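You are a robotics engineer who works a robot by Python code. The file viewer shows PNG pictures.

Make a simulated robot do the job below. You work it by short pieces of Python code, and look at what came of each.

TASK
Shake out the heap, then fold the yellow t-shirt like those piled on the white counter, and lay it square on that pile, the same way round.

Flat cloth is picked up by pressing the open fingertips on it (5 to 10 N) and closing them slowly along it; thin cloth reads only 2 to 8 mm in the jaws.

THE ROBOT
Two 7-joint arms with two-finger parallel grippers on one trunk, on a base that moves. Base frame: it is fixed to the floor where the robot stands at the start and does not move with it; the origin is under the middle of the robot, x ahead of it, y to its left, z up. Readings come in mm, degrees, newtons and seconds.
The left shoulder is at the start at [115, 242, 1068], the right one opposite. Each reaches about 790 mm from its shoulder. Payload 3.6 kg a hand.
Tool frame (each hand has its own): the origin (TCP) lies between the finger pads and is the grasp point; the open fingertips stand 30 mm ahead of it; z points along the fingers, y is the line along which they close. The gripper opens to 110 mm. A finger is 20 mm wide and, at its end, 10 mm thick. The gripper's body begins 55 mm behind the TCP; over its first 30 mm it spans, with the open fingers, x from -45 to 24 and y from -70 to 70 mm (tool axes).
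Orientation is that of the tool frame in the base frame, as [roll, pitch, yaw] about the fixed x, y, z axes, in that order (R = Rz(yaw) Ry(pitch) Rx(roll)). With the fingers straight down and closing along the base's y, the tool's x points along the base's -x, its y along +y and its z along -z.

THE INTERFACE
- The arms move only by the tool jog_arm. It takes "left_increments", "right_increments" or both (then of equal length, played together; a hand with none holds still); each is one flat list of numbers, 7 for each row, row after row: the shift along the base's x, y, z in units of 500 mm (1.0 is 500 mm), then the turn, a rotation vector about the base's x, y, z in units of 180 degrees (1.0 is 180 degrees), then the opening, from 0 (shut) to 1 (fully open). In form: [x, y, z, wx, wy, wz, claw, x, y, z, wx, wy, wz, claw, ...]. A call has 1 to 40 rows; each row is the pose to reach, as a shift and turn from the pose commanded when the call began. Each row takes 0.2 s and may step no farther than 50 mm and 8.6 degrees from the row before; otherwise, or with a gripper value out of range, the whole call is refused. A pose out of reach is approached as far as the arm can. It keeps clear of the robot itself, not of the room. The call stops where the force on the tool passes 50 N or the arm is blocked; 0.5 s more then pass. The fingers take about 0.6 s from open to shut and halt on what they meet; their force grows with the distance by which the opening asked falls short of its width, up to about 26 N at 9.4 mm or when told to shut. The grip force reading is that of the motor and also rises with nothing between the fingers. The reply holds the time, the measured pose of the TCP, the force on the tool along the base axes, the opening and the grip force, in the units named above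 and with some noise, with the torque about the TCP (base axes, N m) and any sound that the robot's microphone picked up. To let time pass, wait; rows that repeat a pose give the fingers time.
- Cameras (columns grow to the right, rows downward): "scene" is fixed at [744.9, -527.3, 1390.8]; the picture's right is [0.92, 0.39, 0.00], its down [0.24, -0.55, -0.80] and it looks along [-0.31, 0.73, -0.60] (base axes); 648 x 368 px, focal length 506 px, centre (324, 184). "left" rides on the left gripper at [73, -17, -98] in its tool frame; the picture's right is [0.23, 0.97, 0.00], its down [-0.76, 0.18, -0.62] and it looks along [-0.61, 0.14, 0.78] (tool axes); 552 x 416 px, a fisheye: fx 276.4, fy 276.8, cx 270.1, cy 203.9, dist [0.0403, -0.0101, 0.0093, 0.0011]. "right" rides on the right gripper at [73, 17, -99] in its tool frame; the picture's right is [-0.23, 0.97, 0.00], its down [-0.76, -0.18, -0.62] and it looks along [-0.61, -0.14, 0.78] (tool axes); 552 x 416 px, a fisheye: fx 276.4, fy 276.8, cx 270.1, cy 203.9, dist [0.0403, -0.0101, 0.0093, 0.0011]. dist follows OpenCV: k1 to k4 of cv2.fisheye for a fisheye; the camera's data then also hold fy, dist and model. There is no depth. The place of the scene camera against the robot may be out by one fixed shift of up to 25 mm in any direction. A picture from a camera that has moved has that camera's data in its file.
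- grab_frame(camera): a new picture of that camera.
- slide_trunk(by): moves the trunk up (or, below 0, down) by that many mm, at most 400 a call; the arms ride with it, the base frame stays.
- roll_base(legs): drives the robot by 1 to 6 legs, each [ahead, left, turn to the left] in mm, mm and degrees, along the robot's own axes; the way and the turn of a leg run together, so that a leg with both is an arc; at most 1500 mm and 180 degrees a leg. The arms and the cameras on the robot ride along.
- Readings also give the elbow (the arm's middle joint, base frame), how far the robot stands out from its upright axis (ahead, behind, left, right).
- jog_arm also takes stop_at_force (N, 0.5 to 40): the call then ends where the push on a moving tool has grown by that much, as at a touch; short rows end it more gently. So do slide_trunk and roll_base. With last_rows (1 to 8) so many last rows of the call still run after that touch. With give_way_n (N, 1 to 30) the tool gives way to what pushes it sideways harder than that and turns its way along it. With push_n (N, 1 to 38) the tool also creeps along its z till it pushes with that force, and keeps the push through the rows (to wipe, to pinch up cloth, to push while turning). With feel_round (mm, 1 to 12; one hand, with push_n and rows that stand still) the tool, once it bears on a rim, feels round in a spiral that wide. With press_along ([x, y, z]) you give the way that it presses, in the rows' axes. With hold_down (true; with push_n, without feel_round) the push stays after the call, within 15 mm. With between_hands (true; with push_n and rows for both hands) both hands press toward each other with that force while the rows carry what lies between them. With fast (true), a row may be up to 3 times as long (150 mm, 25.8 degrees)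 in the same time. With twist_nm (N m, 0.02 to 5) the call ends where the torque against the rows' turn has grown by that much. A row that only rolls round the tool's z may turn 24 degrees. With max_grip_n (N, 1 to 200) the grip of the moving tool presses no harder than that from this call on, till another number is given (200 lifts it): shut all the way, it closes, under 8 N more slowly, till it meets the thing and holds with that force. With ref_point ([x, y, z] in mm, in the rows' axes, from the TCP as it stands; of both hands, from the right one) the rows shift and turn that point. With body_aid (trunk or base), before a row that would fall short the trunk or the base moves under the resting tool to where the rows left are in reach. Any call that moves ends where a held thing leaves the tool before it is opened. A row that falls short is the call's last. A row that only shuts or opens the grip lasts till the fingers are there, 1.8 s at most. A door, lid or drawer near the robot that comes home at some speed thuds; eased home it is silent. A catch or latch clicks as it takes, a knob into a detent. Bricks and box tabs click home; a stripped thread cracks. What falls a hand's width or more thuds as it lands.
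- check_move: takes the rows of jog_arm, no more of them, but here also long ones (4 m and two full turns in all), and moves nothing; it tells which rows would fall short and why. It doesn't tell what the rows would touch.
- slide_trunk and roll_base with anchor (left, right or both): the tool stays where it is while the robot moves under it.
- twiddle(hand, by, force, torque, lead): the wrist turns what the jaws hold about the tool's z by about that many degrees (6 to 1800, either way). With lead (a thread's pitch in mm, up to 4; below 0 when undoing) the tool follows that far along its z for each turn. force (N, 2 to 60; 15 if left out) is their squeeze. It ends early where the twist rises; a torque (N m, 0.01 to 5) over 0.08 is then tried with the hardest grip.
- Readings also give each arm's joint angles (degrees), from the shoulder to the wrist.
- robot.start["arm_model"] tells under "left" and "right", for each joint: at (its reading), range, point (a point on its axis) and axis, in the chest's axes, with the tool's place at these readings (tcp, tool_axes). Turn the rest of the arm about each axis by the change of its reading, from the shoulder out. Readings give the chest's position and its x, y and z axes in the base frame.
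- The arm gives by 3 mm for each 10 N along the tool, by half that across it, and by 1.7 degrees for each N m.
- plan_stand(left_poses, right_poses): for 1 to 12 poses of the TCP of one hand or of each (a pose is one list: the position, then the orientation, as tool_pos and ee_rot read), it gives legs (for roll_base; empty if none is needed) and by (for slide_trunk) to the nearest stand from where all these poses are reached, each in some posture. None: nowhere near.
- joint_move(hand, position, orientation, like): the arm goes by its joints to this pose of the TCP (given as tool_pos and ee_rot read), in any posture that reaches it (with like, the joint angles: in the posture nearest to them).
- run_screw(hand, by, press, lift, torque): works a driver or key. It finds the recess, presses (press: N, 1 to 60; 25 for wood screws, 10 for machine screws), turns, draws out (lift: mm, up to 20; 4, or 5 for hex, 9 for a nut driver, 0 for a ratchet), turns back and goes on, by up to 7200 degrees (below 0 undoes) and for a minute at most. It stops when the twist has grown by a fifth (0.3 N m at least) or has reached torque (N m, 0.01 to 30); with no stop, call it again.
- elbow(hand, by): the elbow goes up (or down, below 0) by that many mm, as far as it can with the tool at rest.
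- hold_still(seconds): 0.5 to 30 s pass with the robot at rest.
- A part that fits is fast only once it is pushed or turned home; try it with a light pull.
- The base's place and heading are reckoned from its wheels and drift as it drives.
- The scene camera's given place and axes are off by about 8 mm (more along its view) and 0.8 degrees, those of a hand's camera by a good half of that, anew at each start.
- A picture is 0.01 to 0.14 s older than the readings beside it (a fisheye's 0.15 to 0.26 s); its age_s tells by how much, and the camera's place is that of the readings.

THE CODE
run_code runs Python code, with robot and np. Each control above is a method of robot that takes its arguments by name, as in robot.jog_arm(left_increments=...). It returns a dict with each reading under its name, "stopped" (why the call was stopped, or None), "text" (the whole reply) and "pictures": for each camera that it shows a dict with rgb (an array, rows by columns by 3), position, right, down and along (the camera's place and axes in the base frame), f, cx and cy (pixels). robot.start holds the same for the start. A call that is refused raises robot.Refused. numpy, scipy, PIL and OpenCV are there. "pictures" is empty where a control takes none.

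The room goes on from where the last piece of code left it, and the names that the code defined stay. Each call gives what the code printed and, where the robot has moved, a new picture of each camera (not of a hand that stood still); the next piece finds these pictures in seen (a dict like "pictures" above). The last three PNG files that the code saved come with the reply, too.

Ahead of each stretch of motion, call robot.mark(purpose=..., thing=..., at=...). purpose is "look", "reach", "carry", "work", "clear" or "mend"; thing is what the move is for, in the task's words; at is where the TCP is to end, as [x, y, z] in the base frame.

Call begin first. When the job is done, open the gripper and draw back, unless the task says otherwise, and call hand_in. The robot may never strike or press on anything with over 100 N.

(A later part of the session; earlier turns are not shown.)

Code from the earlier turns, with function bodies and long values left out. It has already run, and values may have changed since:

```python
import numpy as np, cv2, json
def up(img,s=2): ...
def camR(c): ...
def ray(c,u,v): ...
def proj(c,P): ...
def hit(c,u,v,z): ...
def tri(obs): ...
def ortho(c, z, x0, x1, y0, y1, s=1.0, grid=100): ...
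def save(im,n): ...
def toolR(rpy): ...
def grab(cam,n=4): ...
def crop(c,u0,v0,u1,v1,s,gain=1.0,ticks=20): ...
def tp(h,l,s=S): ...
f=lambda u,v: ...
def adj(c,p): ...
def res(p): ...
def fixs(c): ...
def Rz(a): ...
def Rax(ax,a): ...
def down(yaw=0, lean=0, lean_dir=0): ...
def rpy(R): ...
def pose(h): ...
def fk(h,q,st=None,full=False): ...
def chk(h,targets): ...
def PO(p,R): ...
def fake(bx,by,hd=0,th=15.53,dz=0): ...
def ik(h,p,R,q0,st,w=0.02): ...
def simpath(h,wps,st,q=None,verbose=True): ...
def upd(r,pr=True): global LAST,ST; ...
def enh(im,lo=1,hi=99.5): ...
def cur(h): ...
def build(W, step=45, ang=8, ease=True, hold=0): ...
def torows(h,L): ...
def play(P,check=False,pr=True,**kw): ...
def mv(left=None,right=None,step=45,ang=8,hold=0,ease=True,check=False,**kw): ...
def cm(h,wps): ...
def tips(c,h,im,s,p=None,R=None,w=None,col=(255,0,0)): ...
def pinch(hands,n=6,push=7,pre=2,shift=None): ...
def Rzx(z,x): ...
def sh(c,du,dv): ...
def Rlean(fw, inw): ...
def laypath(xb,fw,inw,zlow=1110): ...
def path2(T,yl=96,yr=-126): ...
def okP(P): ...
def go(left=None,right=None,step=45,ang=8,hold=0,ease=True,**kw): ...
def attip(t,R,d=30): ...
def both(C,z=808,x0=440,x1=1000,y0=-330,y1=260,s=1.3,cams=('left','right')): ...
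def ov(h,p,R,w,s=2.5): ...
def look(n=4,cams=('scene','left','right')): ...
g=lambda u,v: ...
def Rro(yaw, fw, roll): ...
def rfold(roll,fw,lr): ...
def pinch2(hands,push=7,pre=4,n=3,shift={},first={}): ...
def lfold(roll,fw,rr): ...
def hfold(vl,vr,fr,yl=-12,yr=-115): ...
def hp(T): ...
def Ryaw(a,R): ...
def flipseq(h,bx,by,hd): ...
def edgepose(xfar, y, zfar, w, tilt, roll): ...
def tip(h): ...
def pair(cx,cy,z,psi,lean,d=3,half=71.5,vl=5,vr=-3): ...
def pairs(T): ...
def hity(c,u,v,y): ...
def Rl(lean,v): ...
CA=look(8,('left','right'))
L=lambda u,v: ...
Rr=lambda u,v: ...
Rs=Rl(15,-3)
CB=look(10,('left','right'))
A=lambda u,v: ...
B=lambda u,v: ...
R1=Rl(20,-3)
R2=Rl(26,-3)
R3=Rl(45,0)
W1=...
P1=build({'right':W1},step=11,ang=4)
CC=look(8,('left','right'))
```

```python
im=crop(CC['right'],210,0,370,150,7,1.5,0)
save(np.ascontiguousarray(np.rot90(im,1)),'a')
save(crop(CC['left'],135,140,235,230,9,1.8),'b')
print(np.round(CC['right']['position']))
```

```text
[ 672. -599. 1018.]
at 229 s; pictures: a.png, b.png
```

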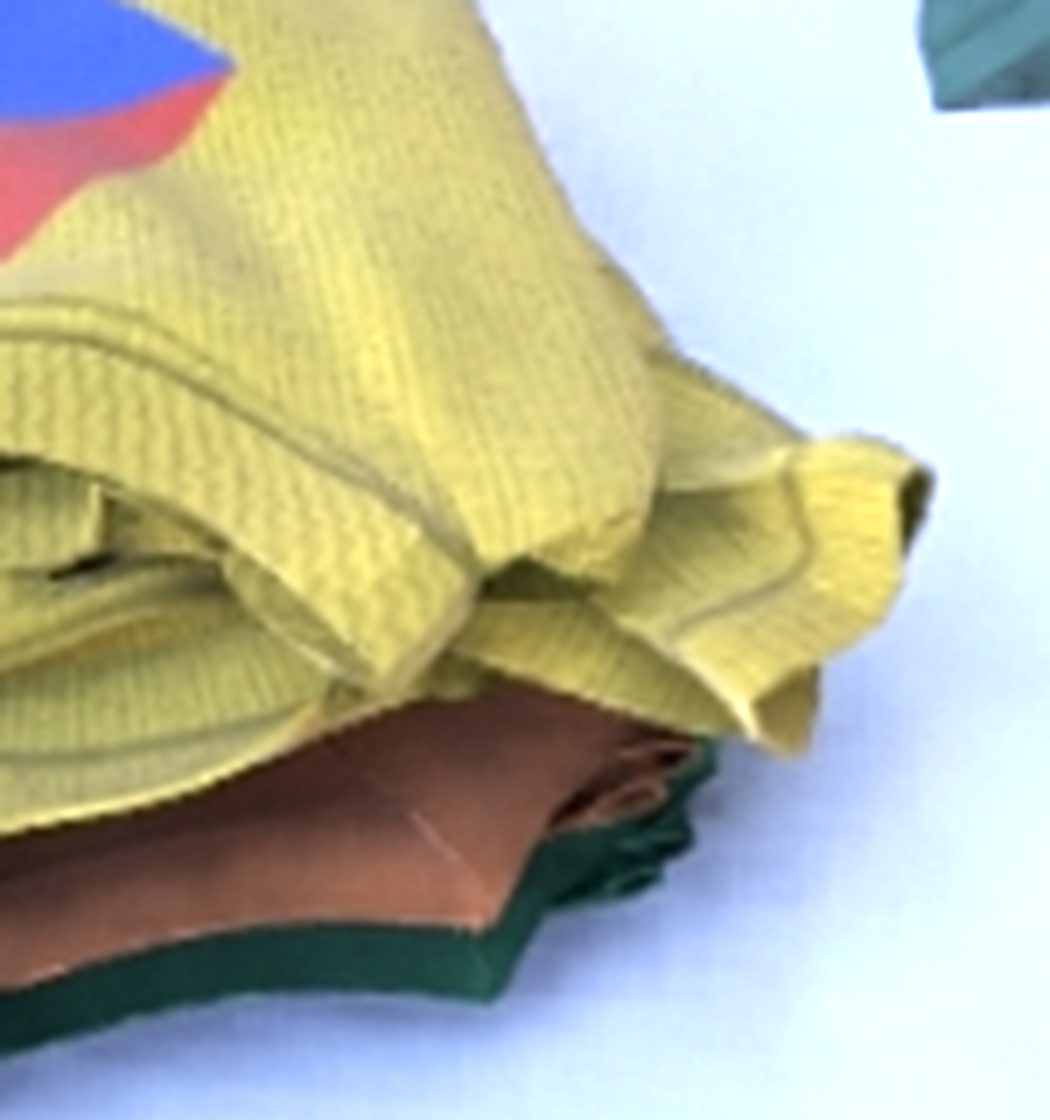

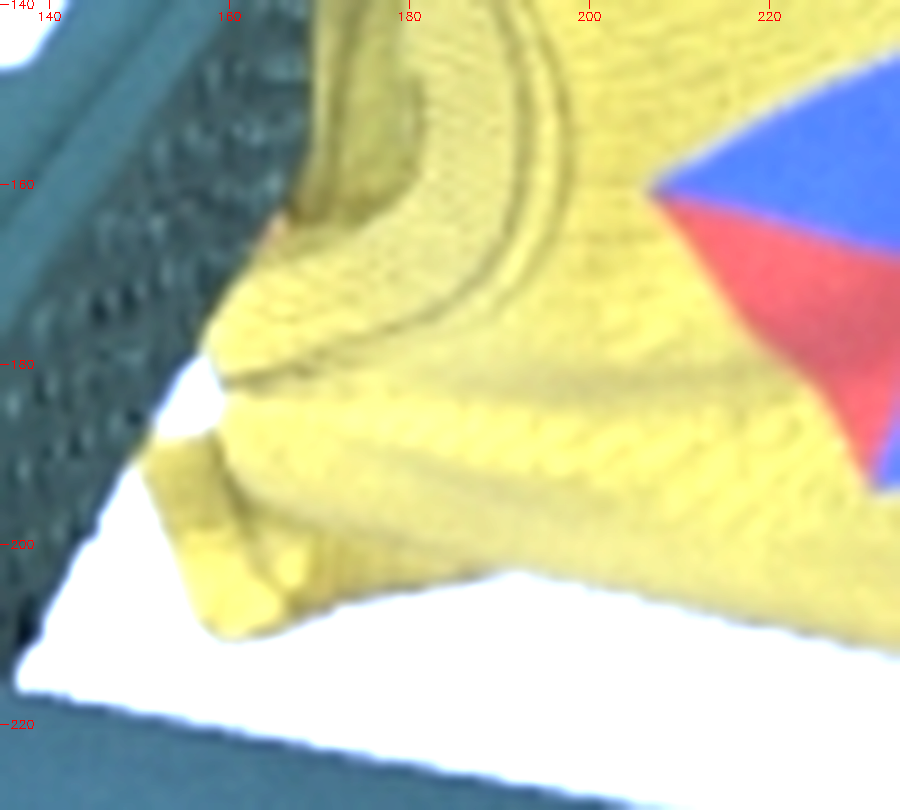

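```python
Rc=lambda c,r:(CC['right'],210+(1119-r)/7-.5,c/7-.5)
Lc=lambda u,v:(CC['left'],135+u/9-.5,140+v/9-.5)
for n,a,b in [('tip',(930,475),(235,638)),('hem corner',(757,738),(143,465)),('HPS far',(385,693),(203,345)),('seam',(475,575),(222,385)),('kite tip',(237,68),(875,490)),('stitch top',(795,455),(285,600)),('root',(660,350),(500,572))]:
    print(n,tri([Rc(*a),Lc(*b)]), 'right only z865',hit(*Rc(*a),865).round())
print('orange far tip',hit(*Rc(487,930),829).round(),'orange sh',hit(*Rc(695,745),829).round(),'green tip',hit(*Rc(490,1003),815).round())
print(robot.start['arm_model']['right'].keys() if isinstance(robot.start['arm_model']['right'],dict) else '')
print([ (j['range']) for j in robot.start['arm_model']['right']['joints']] if 'joints' in robot.start['arm_model']['right'] else robot.start['arm_model']['right'])
```

```text
tip (array([ 767. , -447.3,  871.5]), [0.8, 0.8]) right only z865 [ 770. -441.  865.]
hem corner (array([ 741.2, -465.6,  859. ]), [5.0, 5.0]) right only z865 [ 734. -475.  865.]
HPS far (array([ 704.3, -452.6,  868.5]), [7.3, 7.3]) right only z865 [ 699. -456.  865.]
seam (array([ 713.1, -447.4,  872.6]), [2.5, 2.5]) right only z865 [ 713. -442.  865.]
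kite tip (array([ 702.6, -355.2,  883.7]), [1.0, 1.0]) right only z865 [ 706. -323.  865.]
stitch top (array([ 754. , -438.9,  872.2]), [2.2, 2.2]) right only z865 [ 756. -433.  865.]
root (array([ 748.1, -407.4,  865.2]), [1.5, 1.5]) right only z865 [ 747. -409.  865.]
orange far tip [ 706. -462.  829.] orange sh [ 741. -444.  829.] green tip [ 706. -463.  815.]
dict_keys(['at', 'range', 'point', 'axis', 'slides', 'tcp', 'tool_axes'])
{'at': [136.95, 44.56, -79.9, 121.91, -100.6, 130.96, -144.18], 'range': [[-66.0, 170.0], [-23.0, 147.0], [-147.0, 147.0], [2.0, 144.0], [-164.0, 164.0], [-164.0, 164.0], [-172.0, 172.0]], 'point': [[19.3, -173.7, 0.1], [19.3, -241.7, 0.1], [64.8, -307.4, 48.9], [180.9, -440.2, 180.9], [201.4, -357.7, 226.9], [208.2, -168.4, 276.9], [222.9, -168.7, 223.9]], 'axis': [[0.0, -1.0, 0.0], [0.7311, 0.0, -0.6822], [0.4861, -0.7017, 0.5209], [-0.8038, -0.1249, 0.5817], [0.0343, 0.9663, 0.255], [-0.3603, 0.6947, -0.6226], [0.2673, -0.0049, -0.9636]], 'slides': [False, False, False, False, False, False, False], 'tcp': [258.9, -169.4, 93.8], 'tool_axes': [[-0.9636, -0.0097, -0.2672], [-0.008, 0.9999, -0.0074], [0.2673, -0.0049, -0.9636]]}
at 229 s; pictures: none, as the robot has not moved
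```

```python
Rp=down(-63,25,117)
tp=np.array([762,-440,856.])
pre=attip(tp,Rp)-Rp[:,2]*45
Re=down(-105,28,75)
W=[(pre,Rp,0.25)]
print(pre,okP(build({'right':W+[(attip(tp,Rp),Rp,0.25),(attip([735,-462,856],down(-80,28,100)),down(-80,28,100),0),(attip([690,-462,854],Re),Re,0)]},35,8)))
robot.mark(purpose='reach',thing='yellow t-shirt',at=list(attip(tp,Rp).round()))
r=go(right=W,step=35)
CD=look(8,('left','right'))
save(np.hstack([up(CD['left']['rgb'],1.6),up(CD['right']['rgb'],1.6)]),'a')
save(both(CD,868,660,820,-500,-360,5),'b')
```

```text
[ 776.38985069 -468.24167213  923.97308403] (True, 'every row is in reach')
t 231.5 stopped: None
  left [565.4, -344.4, 1034.6] [-180.0, 5.0, 179.9] F [-0.1, -0.1, 0.0] w 110.0 0.1 q [130.0, 12.0, -84.0, 110.0, 149.0, -113.0, 136.0] elb [567.0, -56.0, 1203.0]
  right [776.1, -468.2, 924.3] [-179.7, -24.9, 116.5] F [0.1, -0.5, 0.1] w 27.5 0.1 q [103.0, 30.0, -81.0, 72.0, -106.0, 110.0, -109.0] elb [579.0, -708.0, 1063.0]
   right joints allow a turn about the tool's z of: [300.0, -60.0] | robot x, y, heading: [177.3, -335.9, 0.8] | chest position: [271.8, -336.8, 1073.7]
at 232 s; pictures: scene, right, a.png, b.png
```

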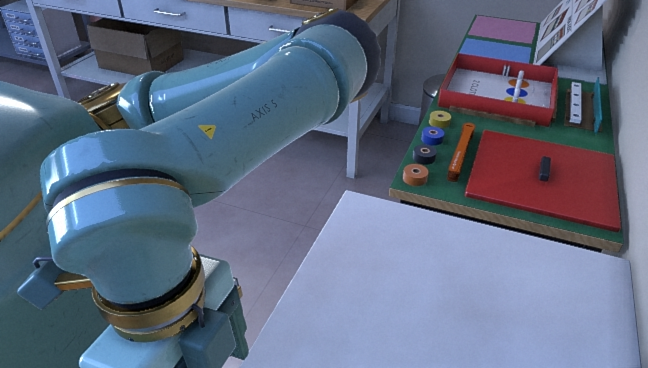

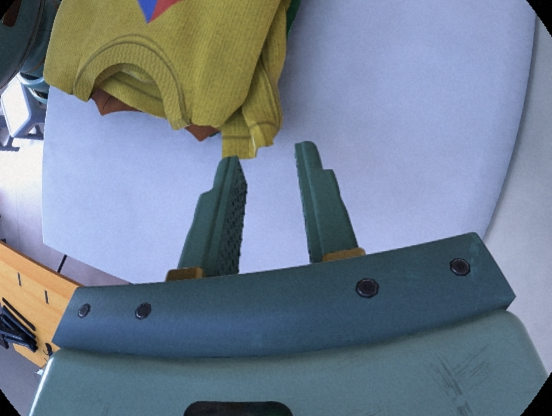

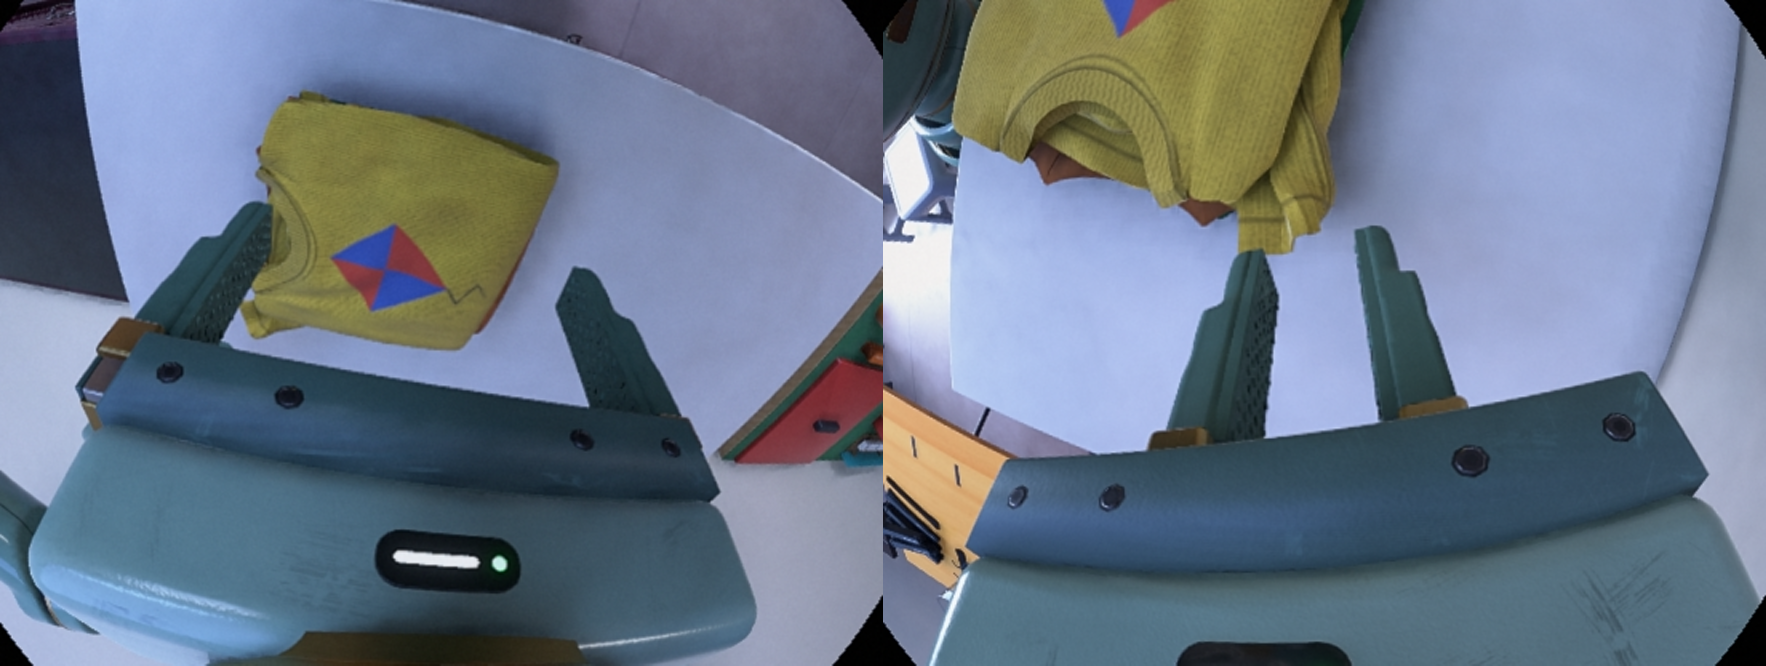

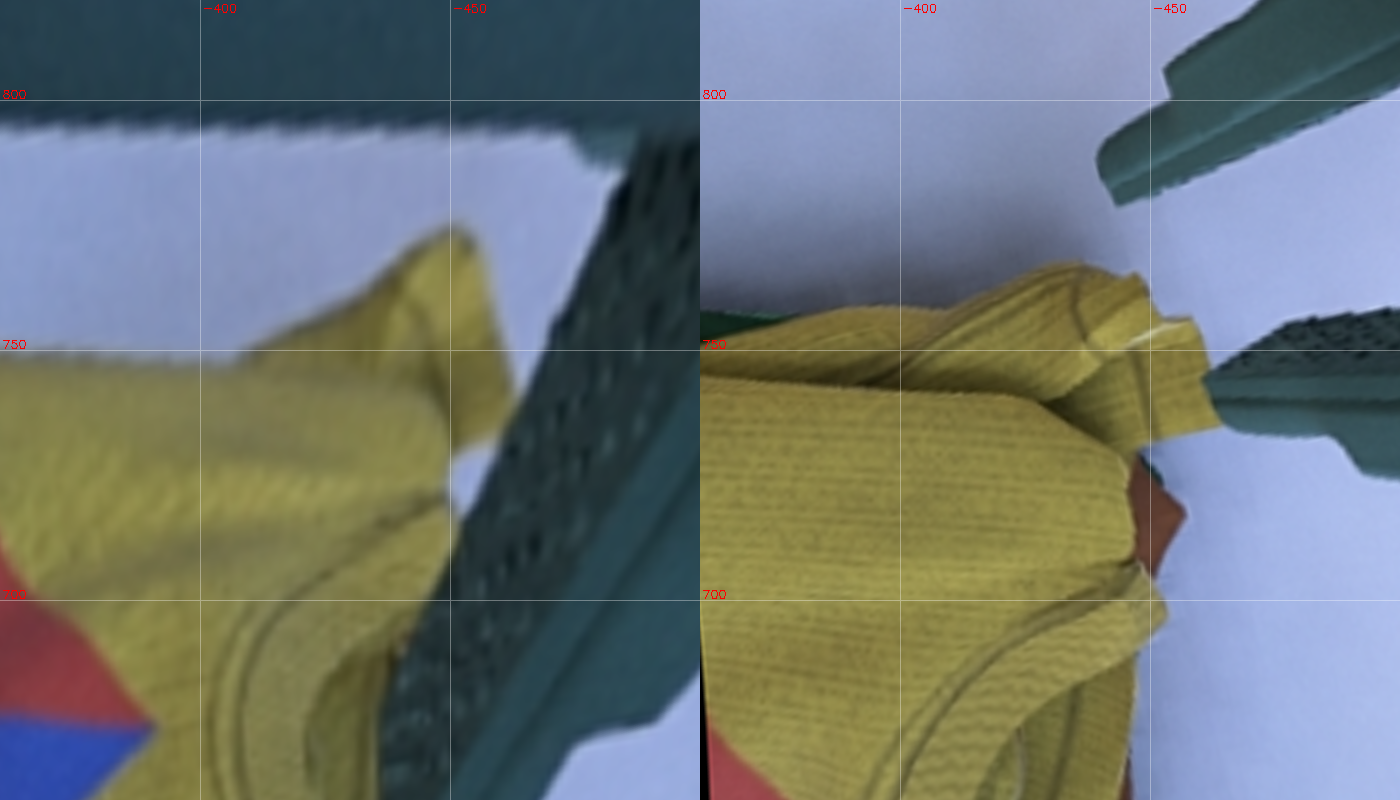

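```python
save(crop(CD['right'],150,0,320,170,7,1.5),'a')
save(crop(CC['right'],230,50,340,150,10,1.5),'b')
```

```text
at 232 s; pictures: a.png, b.png
```

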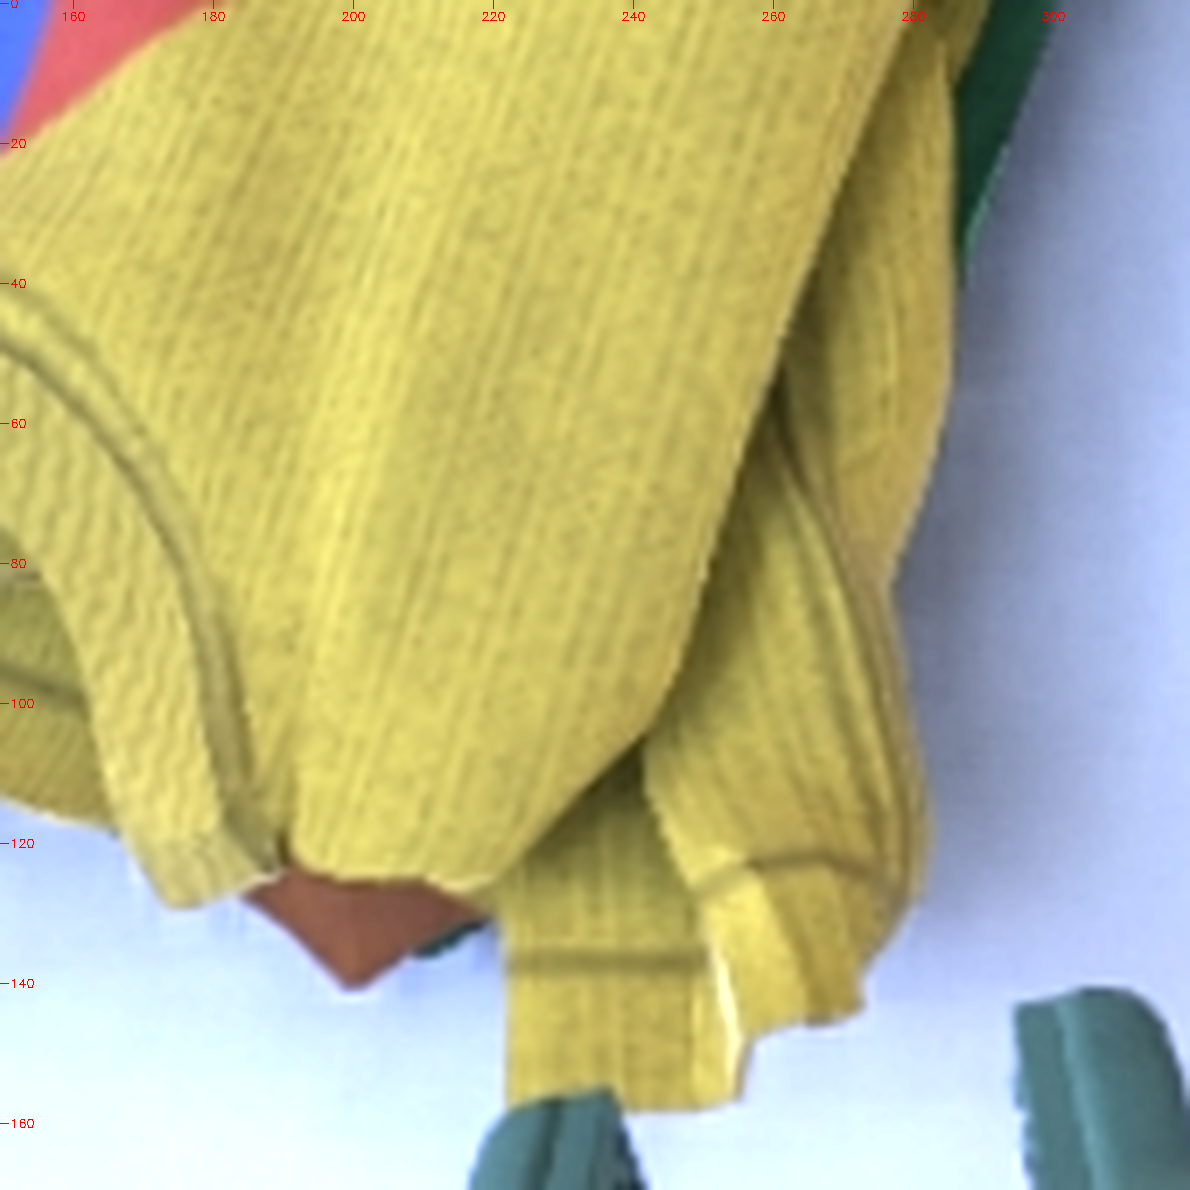

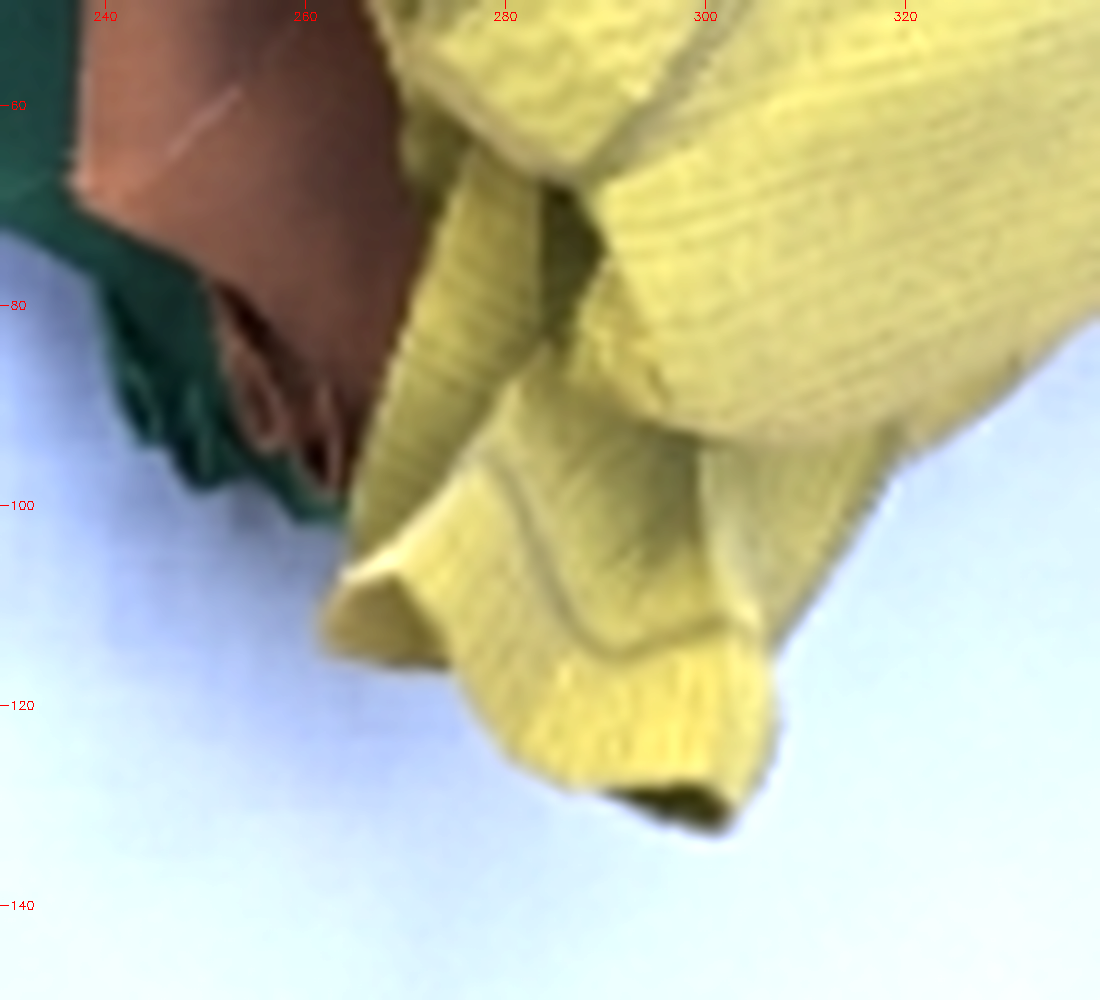

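```python
D=lambda u,v:(CD['right'],150+u/7-.5,v/7-.5)
E=lambda u,v:(CC['right'],230+u/10-.5,50+v/10-.5)
for n,a,b in [('ridge stitch',(740,868),(735,622)),('ridge edge',(862,1008),(725,830)),('valley stitch',(680,962),(610,655)),('valley edge',(735,1103),(530,770)),('hem corner',(507,1108),(350,575)),('stitch corner',(507,962),(485,445)),('orange tip',(353,990),(68,183)),('HPS',(175,905),(400,65)),('seam',(283,860),(575,180))]:
    print(n,tri([D(*a),E(*b)]))
print('seam side z860',hit(*D(905,885),860).round(),'z855',hit(*D(905,885),855).round())
# where the camera sees own fingertips
p,R=pose('right')
for s in(-1,1):
    print(proj(CD['right'],np.array([p+R[:,2]*30+R[:,1]*s*13.75+R[:,0]*x for x in(0,7)])).round(1))
```

```text
ridge stitch (array([ 751.7, -437.7,  868.2]), [0.5, 0.5])
ridge edge (array([ 766.1, -447.2,  871.4]), [0.5, 0.5])
valley stitch (array([ 749.1, -448.4,  864.8]), [1.9, 1.9])
valley edge (array([ 756. , -459.4,  863.3]), [0.6, 0.6])
hem corner (array([ 734.6, -467. ,  858.4]), [2.3, 2.3])
stitch corner (array([ 730.6, -452.2,  859.7]), [1.1, 1.1])
orange tip (array([ 704.6, -461.6,  829.1]), [1.0, 1.0])
HPS (array([ 698. , -454.4,  864.4]), [2.5, 2.5])
seam (array([ 710.3, -447. ,  871. ]), [1.5, 1.5])
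seam side z860 [ 766. -435.  860.] z855 [ 765. -435.  855.]
[[247.1 170. ]
 [243.5 159.1]]
[[296.7 160. ]
 [294.3 148.6]]
at 232 s; pictures: none, as the robot has not moved
```

```python
Rp=down(-58,27,122)
tp=np.array([746.5,-444.5,849.])
mid=attip(tp,Rp)-Rp[:,2]*32
robot.mark(purpose='reach',thing='yellow t-shirt',at=list(attip(tp,Rp).round()))
P=build({'right':[(mid,Rp,0.55),(attip(tp,Rp),Rp,0.55)]},step=14,ang=4)
P['right']+=[(attip(tp,Rp),Rp,o) for o in(0.4,0.25,0.1,0.0,0.0)]
print(okP(P))
r=play(P)
CE=look(6,('left','right'))
save(np.hstack([up(CE['left']['rgb'],1.6),up(CE['right']['rgb'],1.6)]),'a')
```

```text
(True, 'every row is in reach')
t 240.2 stopped: None
  left [565.4, -344.4, 1034.6] [-180.0, 4.9, 179.9] F [0.0, -0.2, 0.1] w 110.0 0.1 q [130.0, 12.0, -84.0, 110.0, 149.0, -113.0, 136.0] elb [567.0, -56.0, 1202.0]
  right [753.5, -456.2, 876.3] [-179.8, -27.2, 121.8] F [0.8, -0.5, 0.4] w 4.4 26.0 q [97.0, 31.0, -81.0, 76.0, -105.0, 106.0, -110.0] elb [575.0, -712.0, 1033.0]
   right joints allow a turn about the tool's z of: [300.0, -60.0] | robot x, y, heading: [177.3, -335.9, 0.8] | chest position: [271.8, -336.8, 1073.7]
at 240 s; pictures: scene, right, a.png
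```

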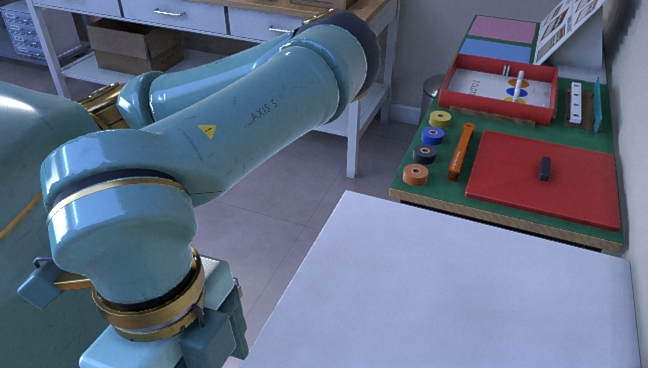

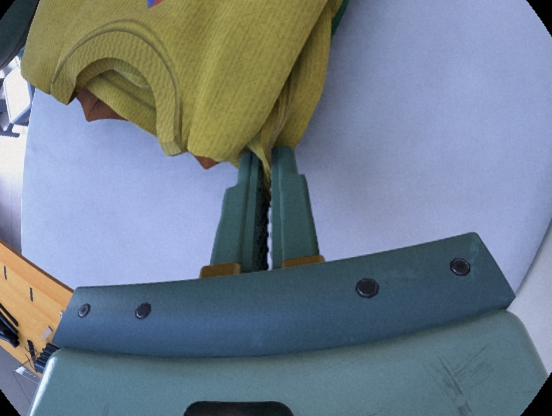

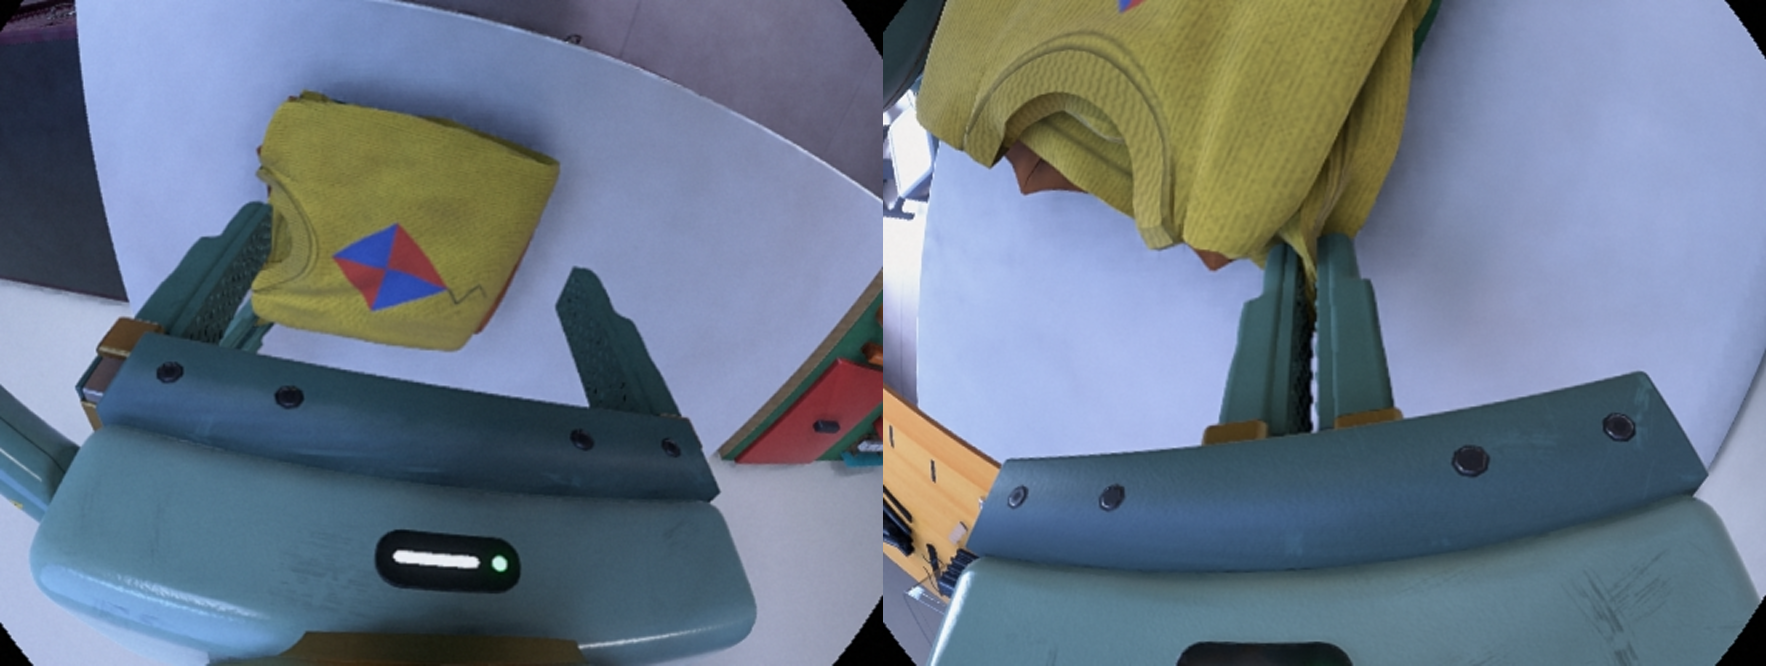

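```python
Ra=down(-72,34,108); Rb=down(-92,42,88)
W=[(attip([731,-455,847],Ra),Ra,0),(attip([706,-456,845],Rb),Rb,0)]
robot.mark(purpose='work',thing='yellow t-shirt',at=list(W[-1][0].round()))
r=go(right=W,step=10,ang=5)
CE=look(6,('left','right'))
save(np.hstack([up(CE['left']['rgb'],1.6),up(CE['right']['rgb'],1.6)]),'a')
save(both(CE,865,520,820,-500,-200,2.6),'b')
```

```text
t 242.6 stopped: None
  left [565.3, -344.3, 1034.7] [-180.0, 4.9, -180.0] F [-0.2, 0.0, -0.1] w 110.0 0.0 q [130.0, 12.0, -84.0, 110.0, 149.0, -113.0, 136.0] elb [567.0, -56.0, 1202.0]
  right [705.2, -476.6, 868.4] [179.9, -41.9, 88.1] F [0.5, -1.0, 1.7] w 4.4 26.1 q [77.0, 51.0, -63.0, 105.0, -101.0, 78.0, -65.0] elb [493.0, -802.0, 976.0]
   right joints allow a turn about the tool's z of: [240.0, -100.0] | robot x, y, heading: [177.3, -335.9, 0.8] | chest position: [271.7, -336.8, 1073.7]
at 243 s; pictures: scene, right, a.png, b.png
```

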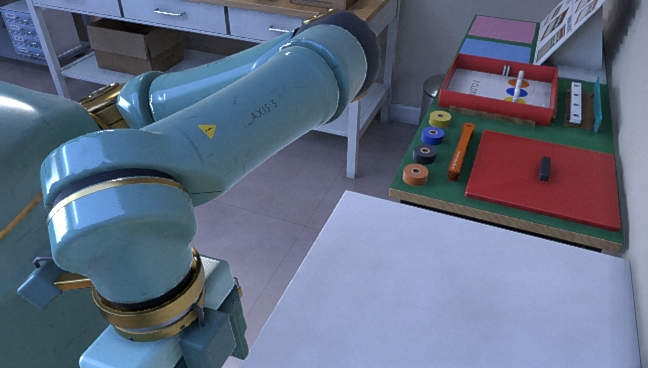

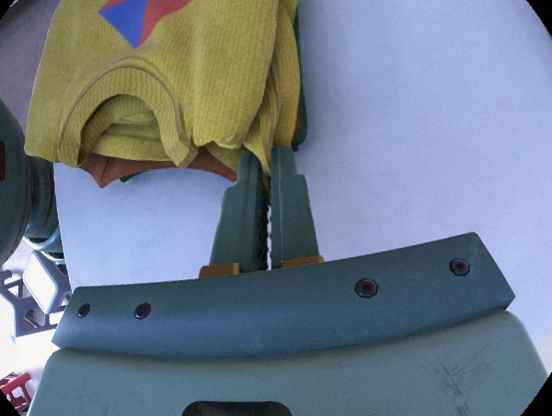

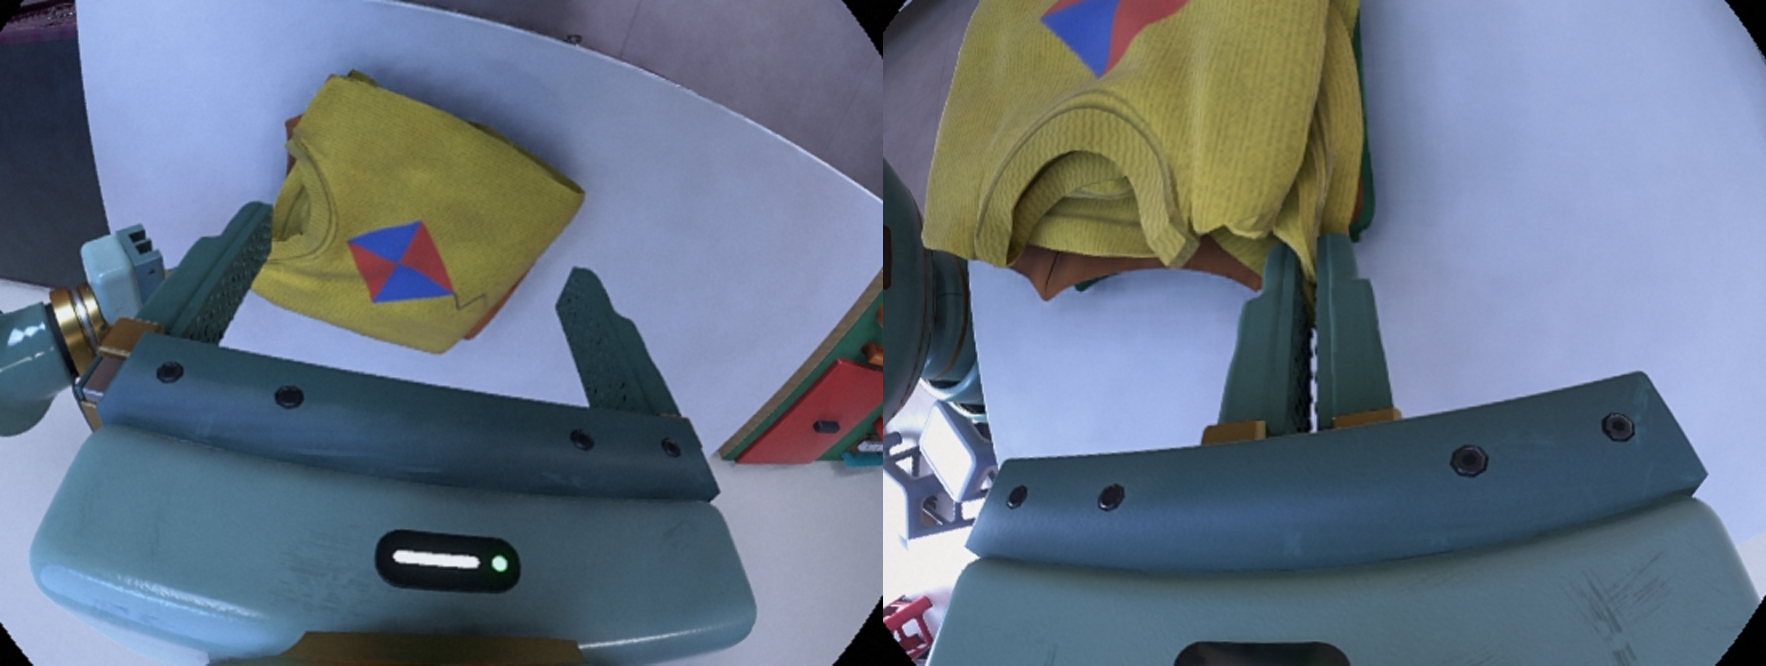

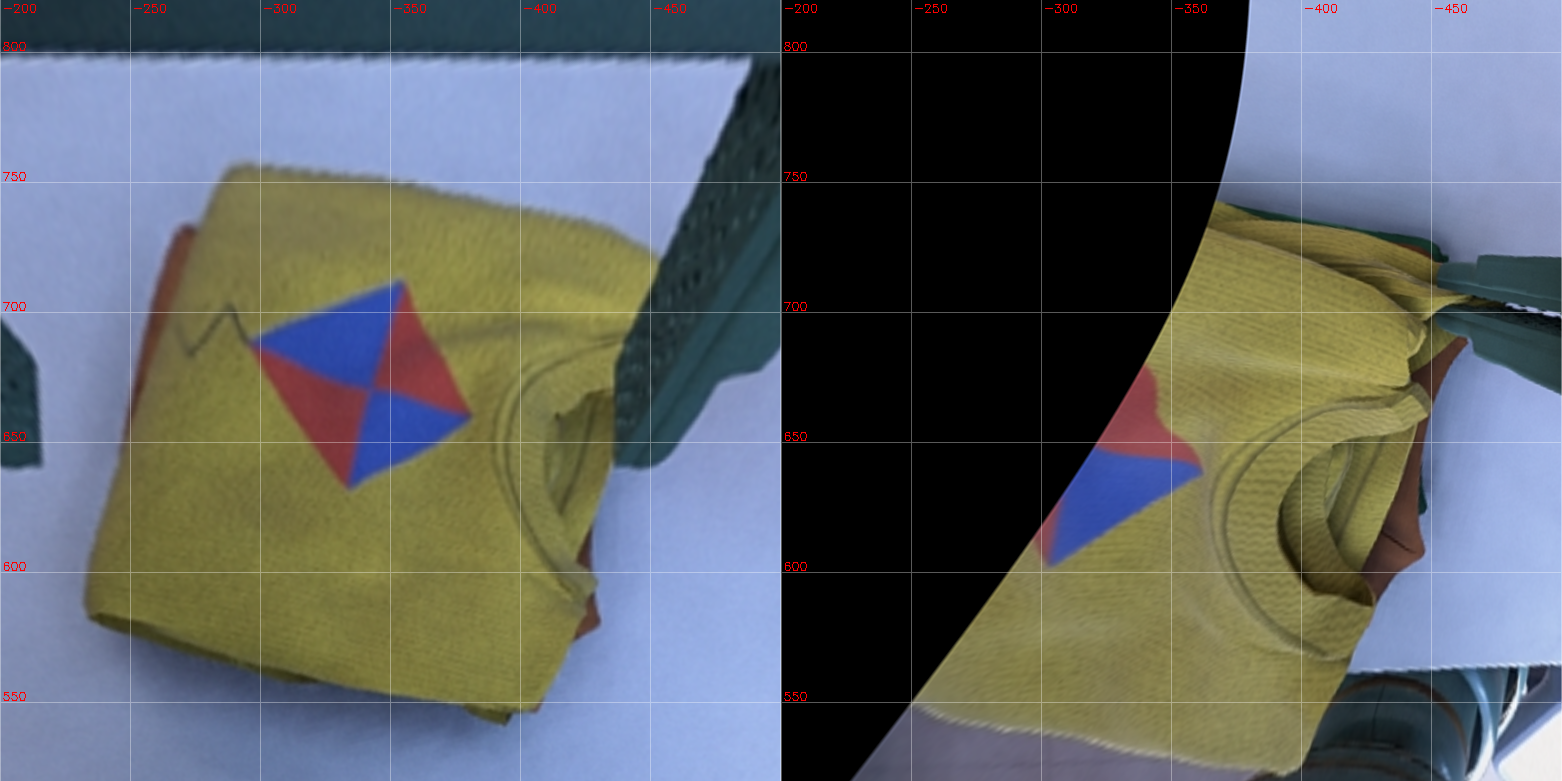

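```python
Rc2=down(-81,42,99)
W=[(attip([733,-455,844.5],Rc2),Rc2,0)]
robot.mark(purpose='mend',thing='pile of t-shirts',at=list(W[-1][0].round()))
r=go(right=W,step=7,ang=4)
CF=look(6,('left','right'))
save(np.hstack([up(CF['left']['rgb'],1.6),up(CF['right']['rgb'],1.6)]),'a')
save(np.hstack([ortho(CD['left'],865,520,820,-500,-200,2.6,50),ortho(CF['left'],865,520,820,-500,-200,2.6,50)]),'b')
```

```text
t 244.1 stopped: None
  left [565.3, -344.4, 1034.7] [-180.0, 5.0, 179.9] F [-0.4, 0.0, 0.0] w 110.0 0.0 q [130.0, 12.0, -84.0, 110.0, 149.0, -113.0, 136.0] elb [567.0, -56.0, 1203.0]
  right [736.0, -474.6, 867.4] [-179.8, -42.2, 99.0] F [0.2, -0.7, 0.4] w 4.4 25.8 q [82.0, 44.0, -66.0, 90.0, -97.0, 88.0, -86.0] elb [524.0, -772.0, 983.0]
   right joints allow a turn about the tool's z of: [260.0, -80.0] | robot x, y, heading: [177.3, -335.9, 0.8] | chest position: [271.8, -336.8, 1073.7]
at 246 s; pictures: scene, right, a.png, b.png
```

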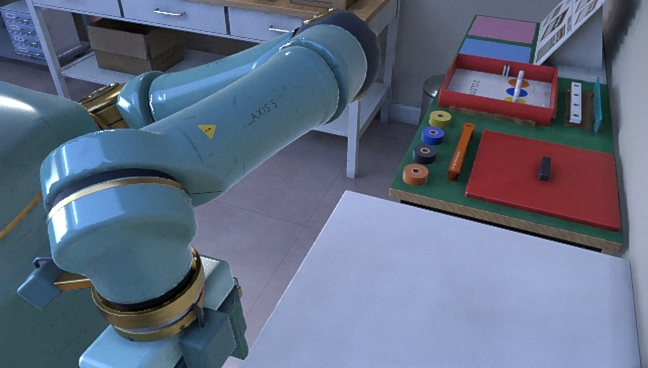

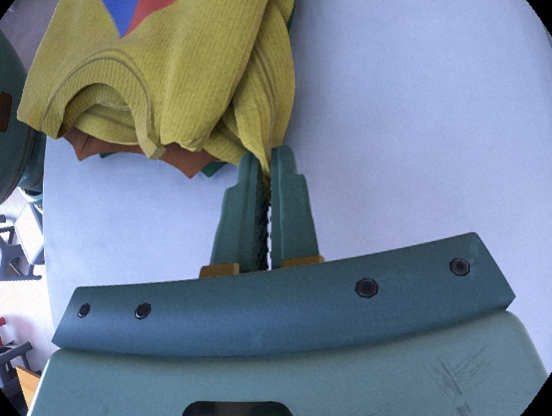

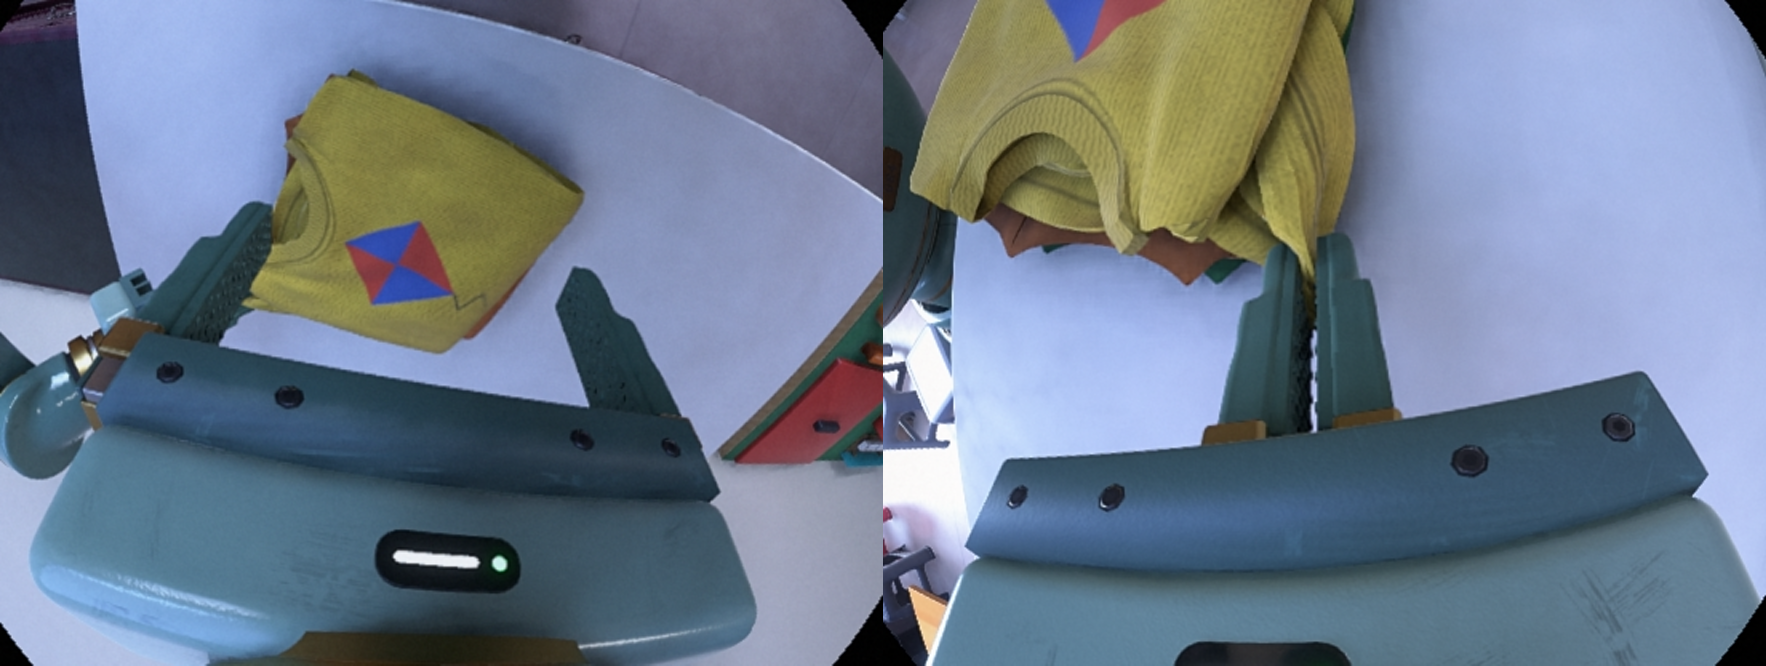

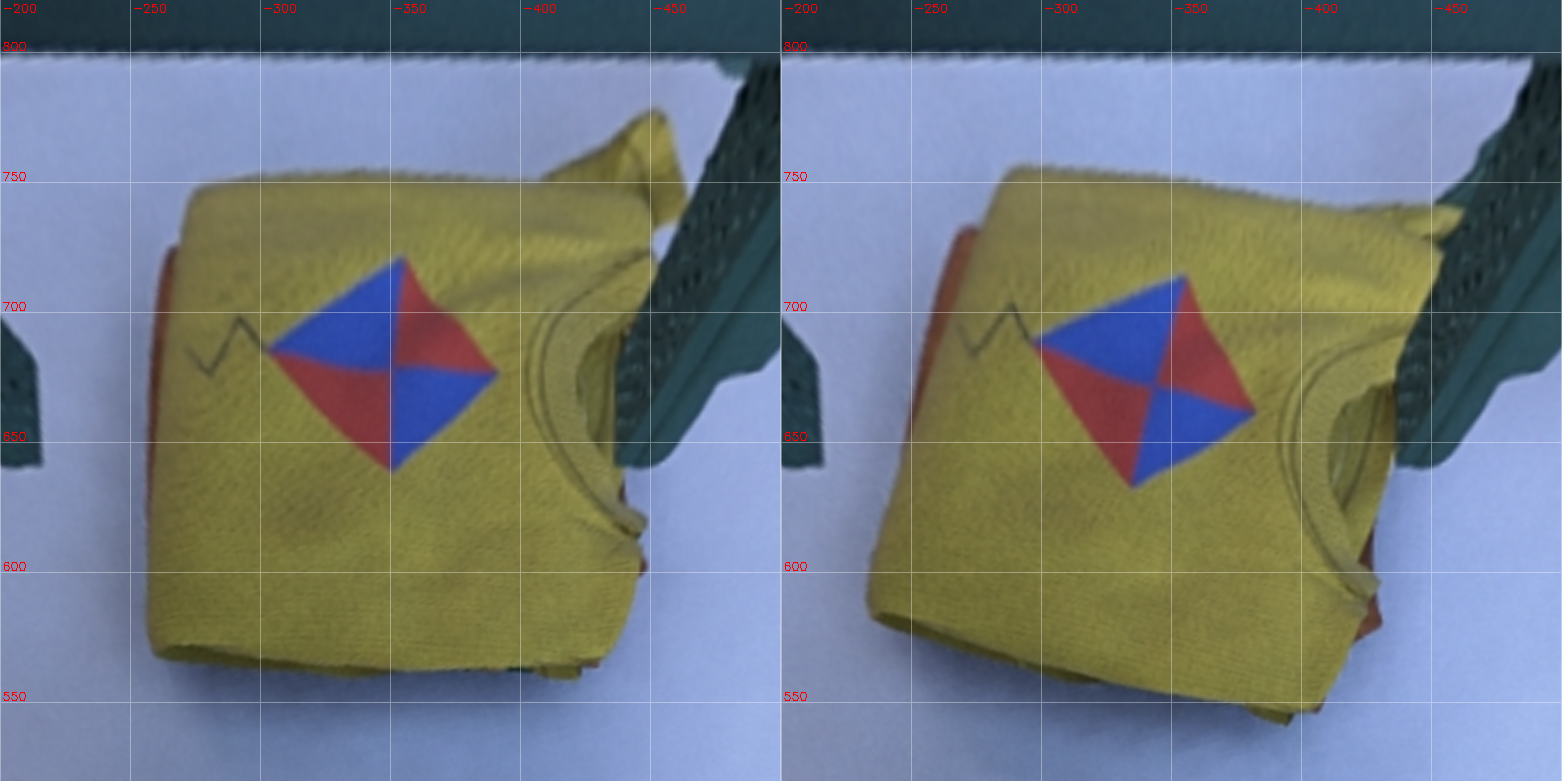

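```python
RL=Rro(0,8,0)
p0=attip([524,-329,811],RL)
pr,Rr_=cur('right')
robot.mark(purpose='mend',thing='pile of t-shirts',at=list(p0.round()))
r=go(left=[(attip([524,-331,895],RL),RL,1.0),(p0,RL,1.0)],right=[(pr+[0,0,11],Rr_,0),(None,None,0)],step=35)
CG=look(6,('left','right'))
save(np.hstack([up(CG['left']['rgb'],1.6),up(CG['right']['rgb'],1.6)]),'a')
save(both(CG,830,480,800,-500,-180,2.4),'b')
```

```text
NOT MOVED: left hand would fall short: row 5, 6, 7 (row 5: the arm would meet the robot's body; short by 37.0 mm and 0.0 degrees; the last pose is in reach with the trunk moved by 50.0 mm; with body_aid the robot looks for a place from which the rows are in reach)
at 248 s; pictures: scene, a.png, b.png
```

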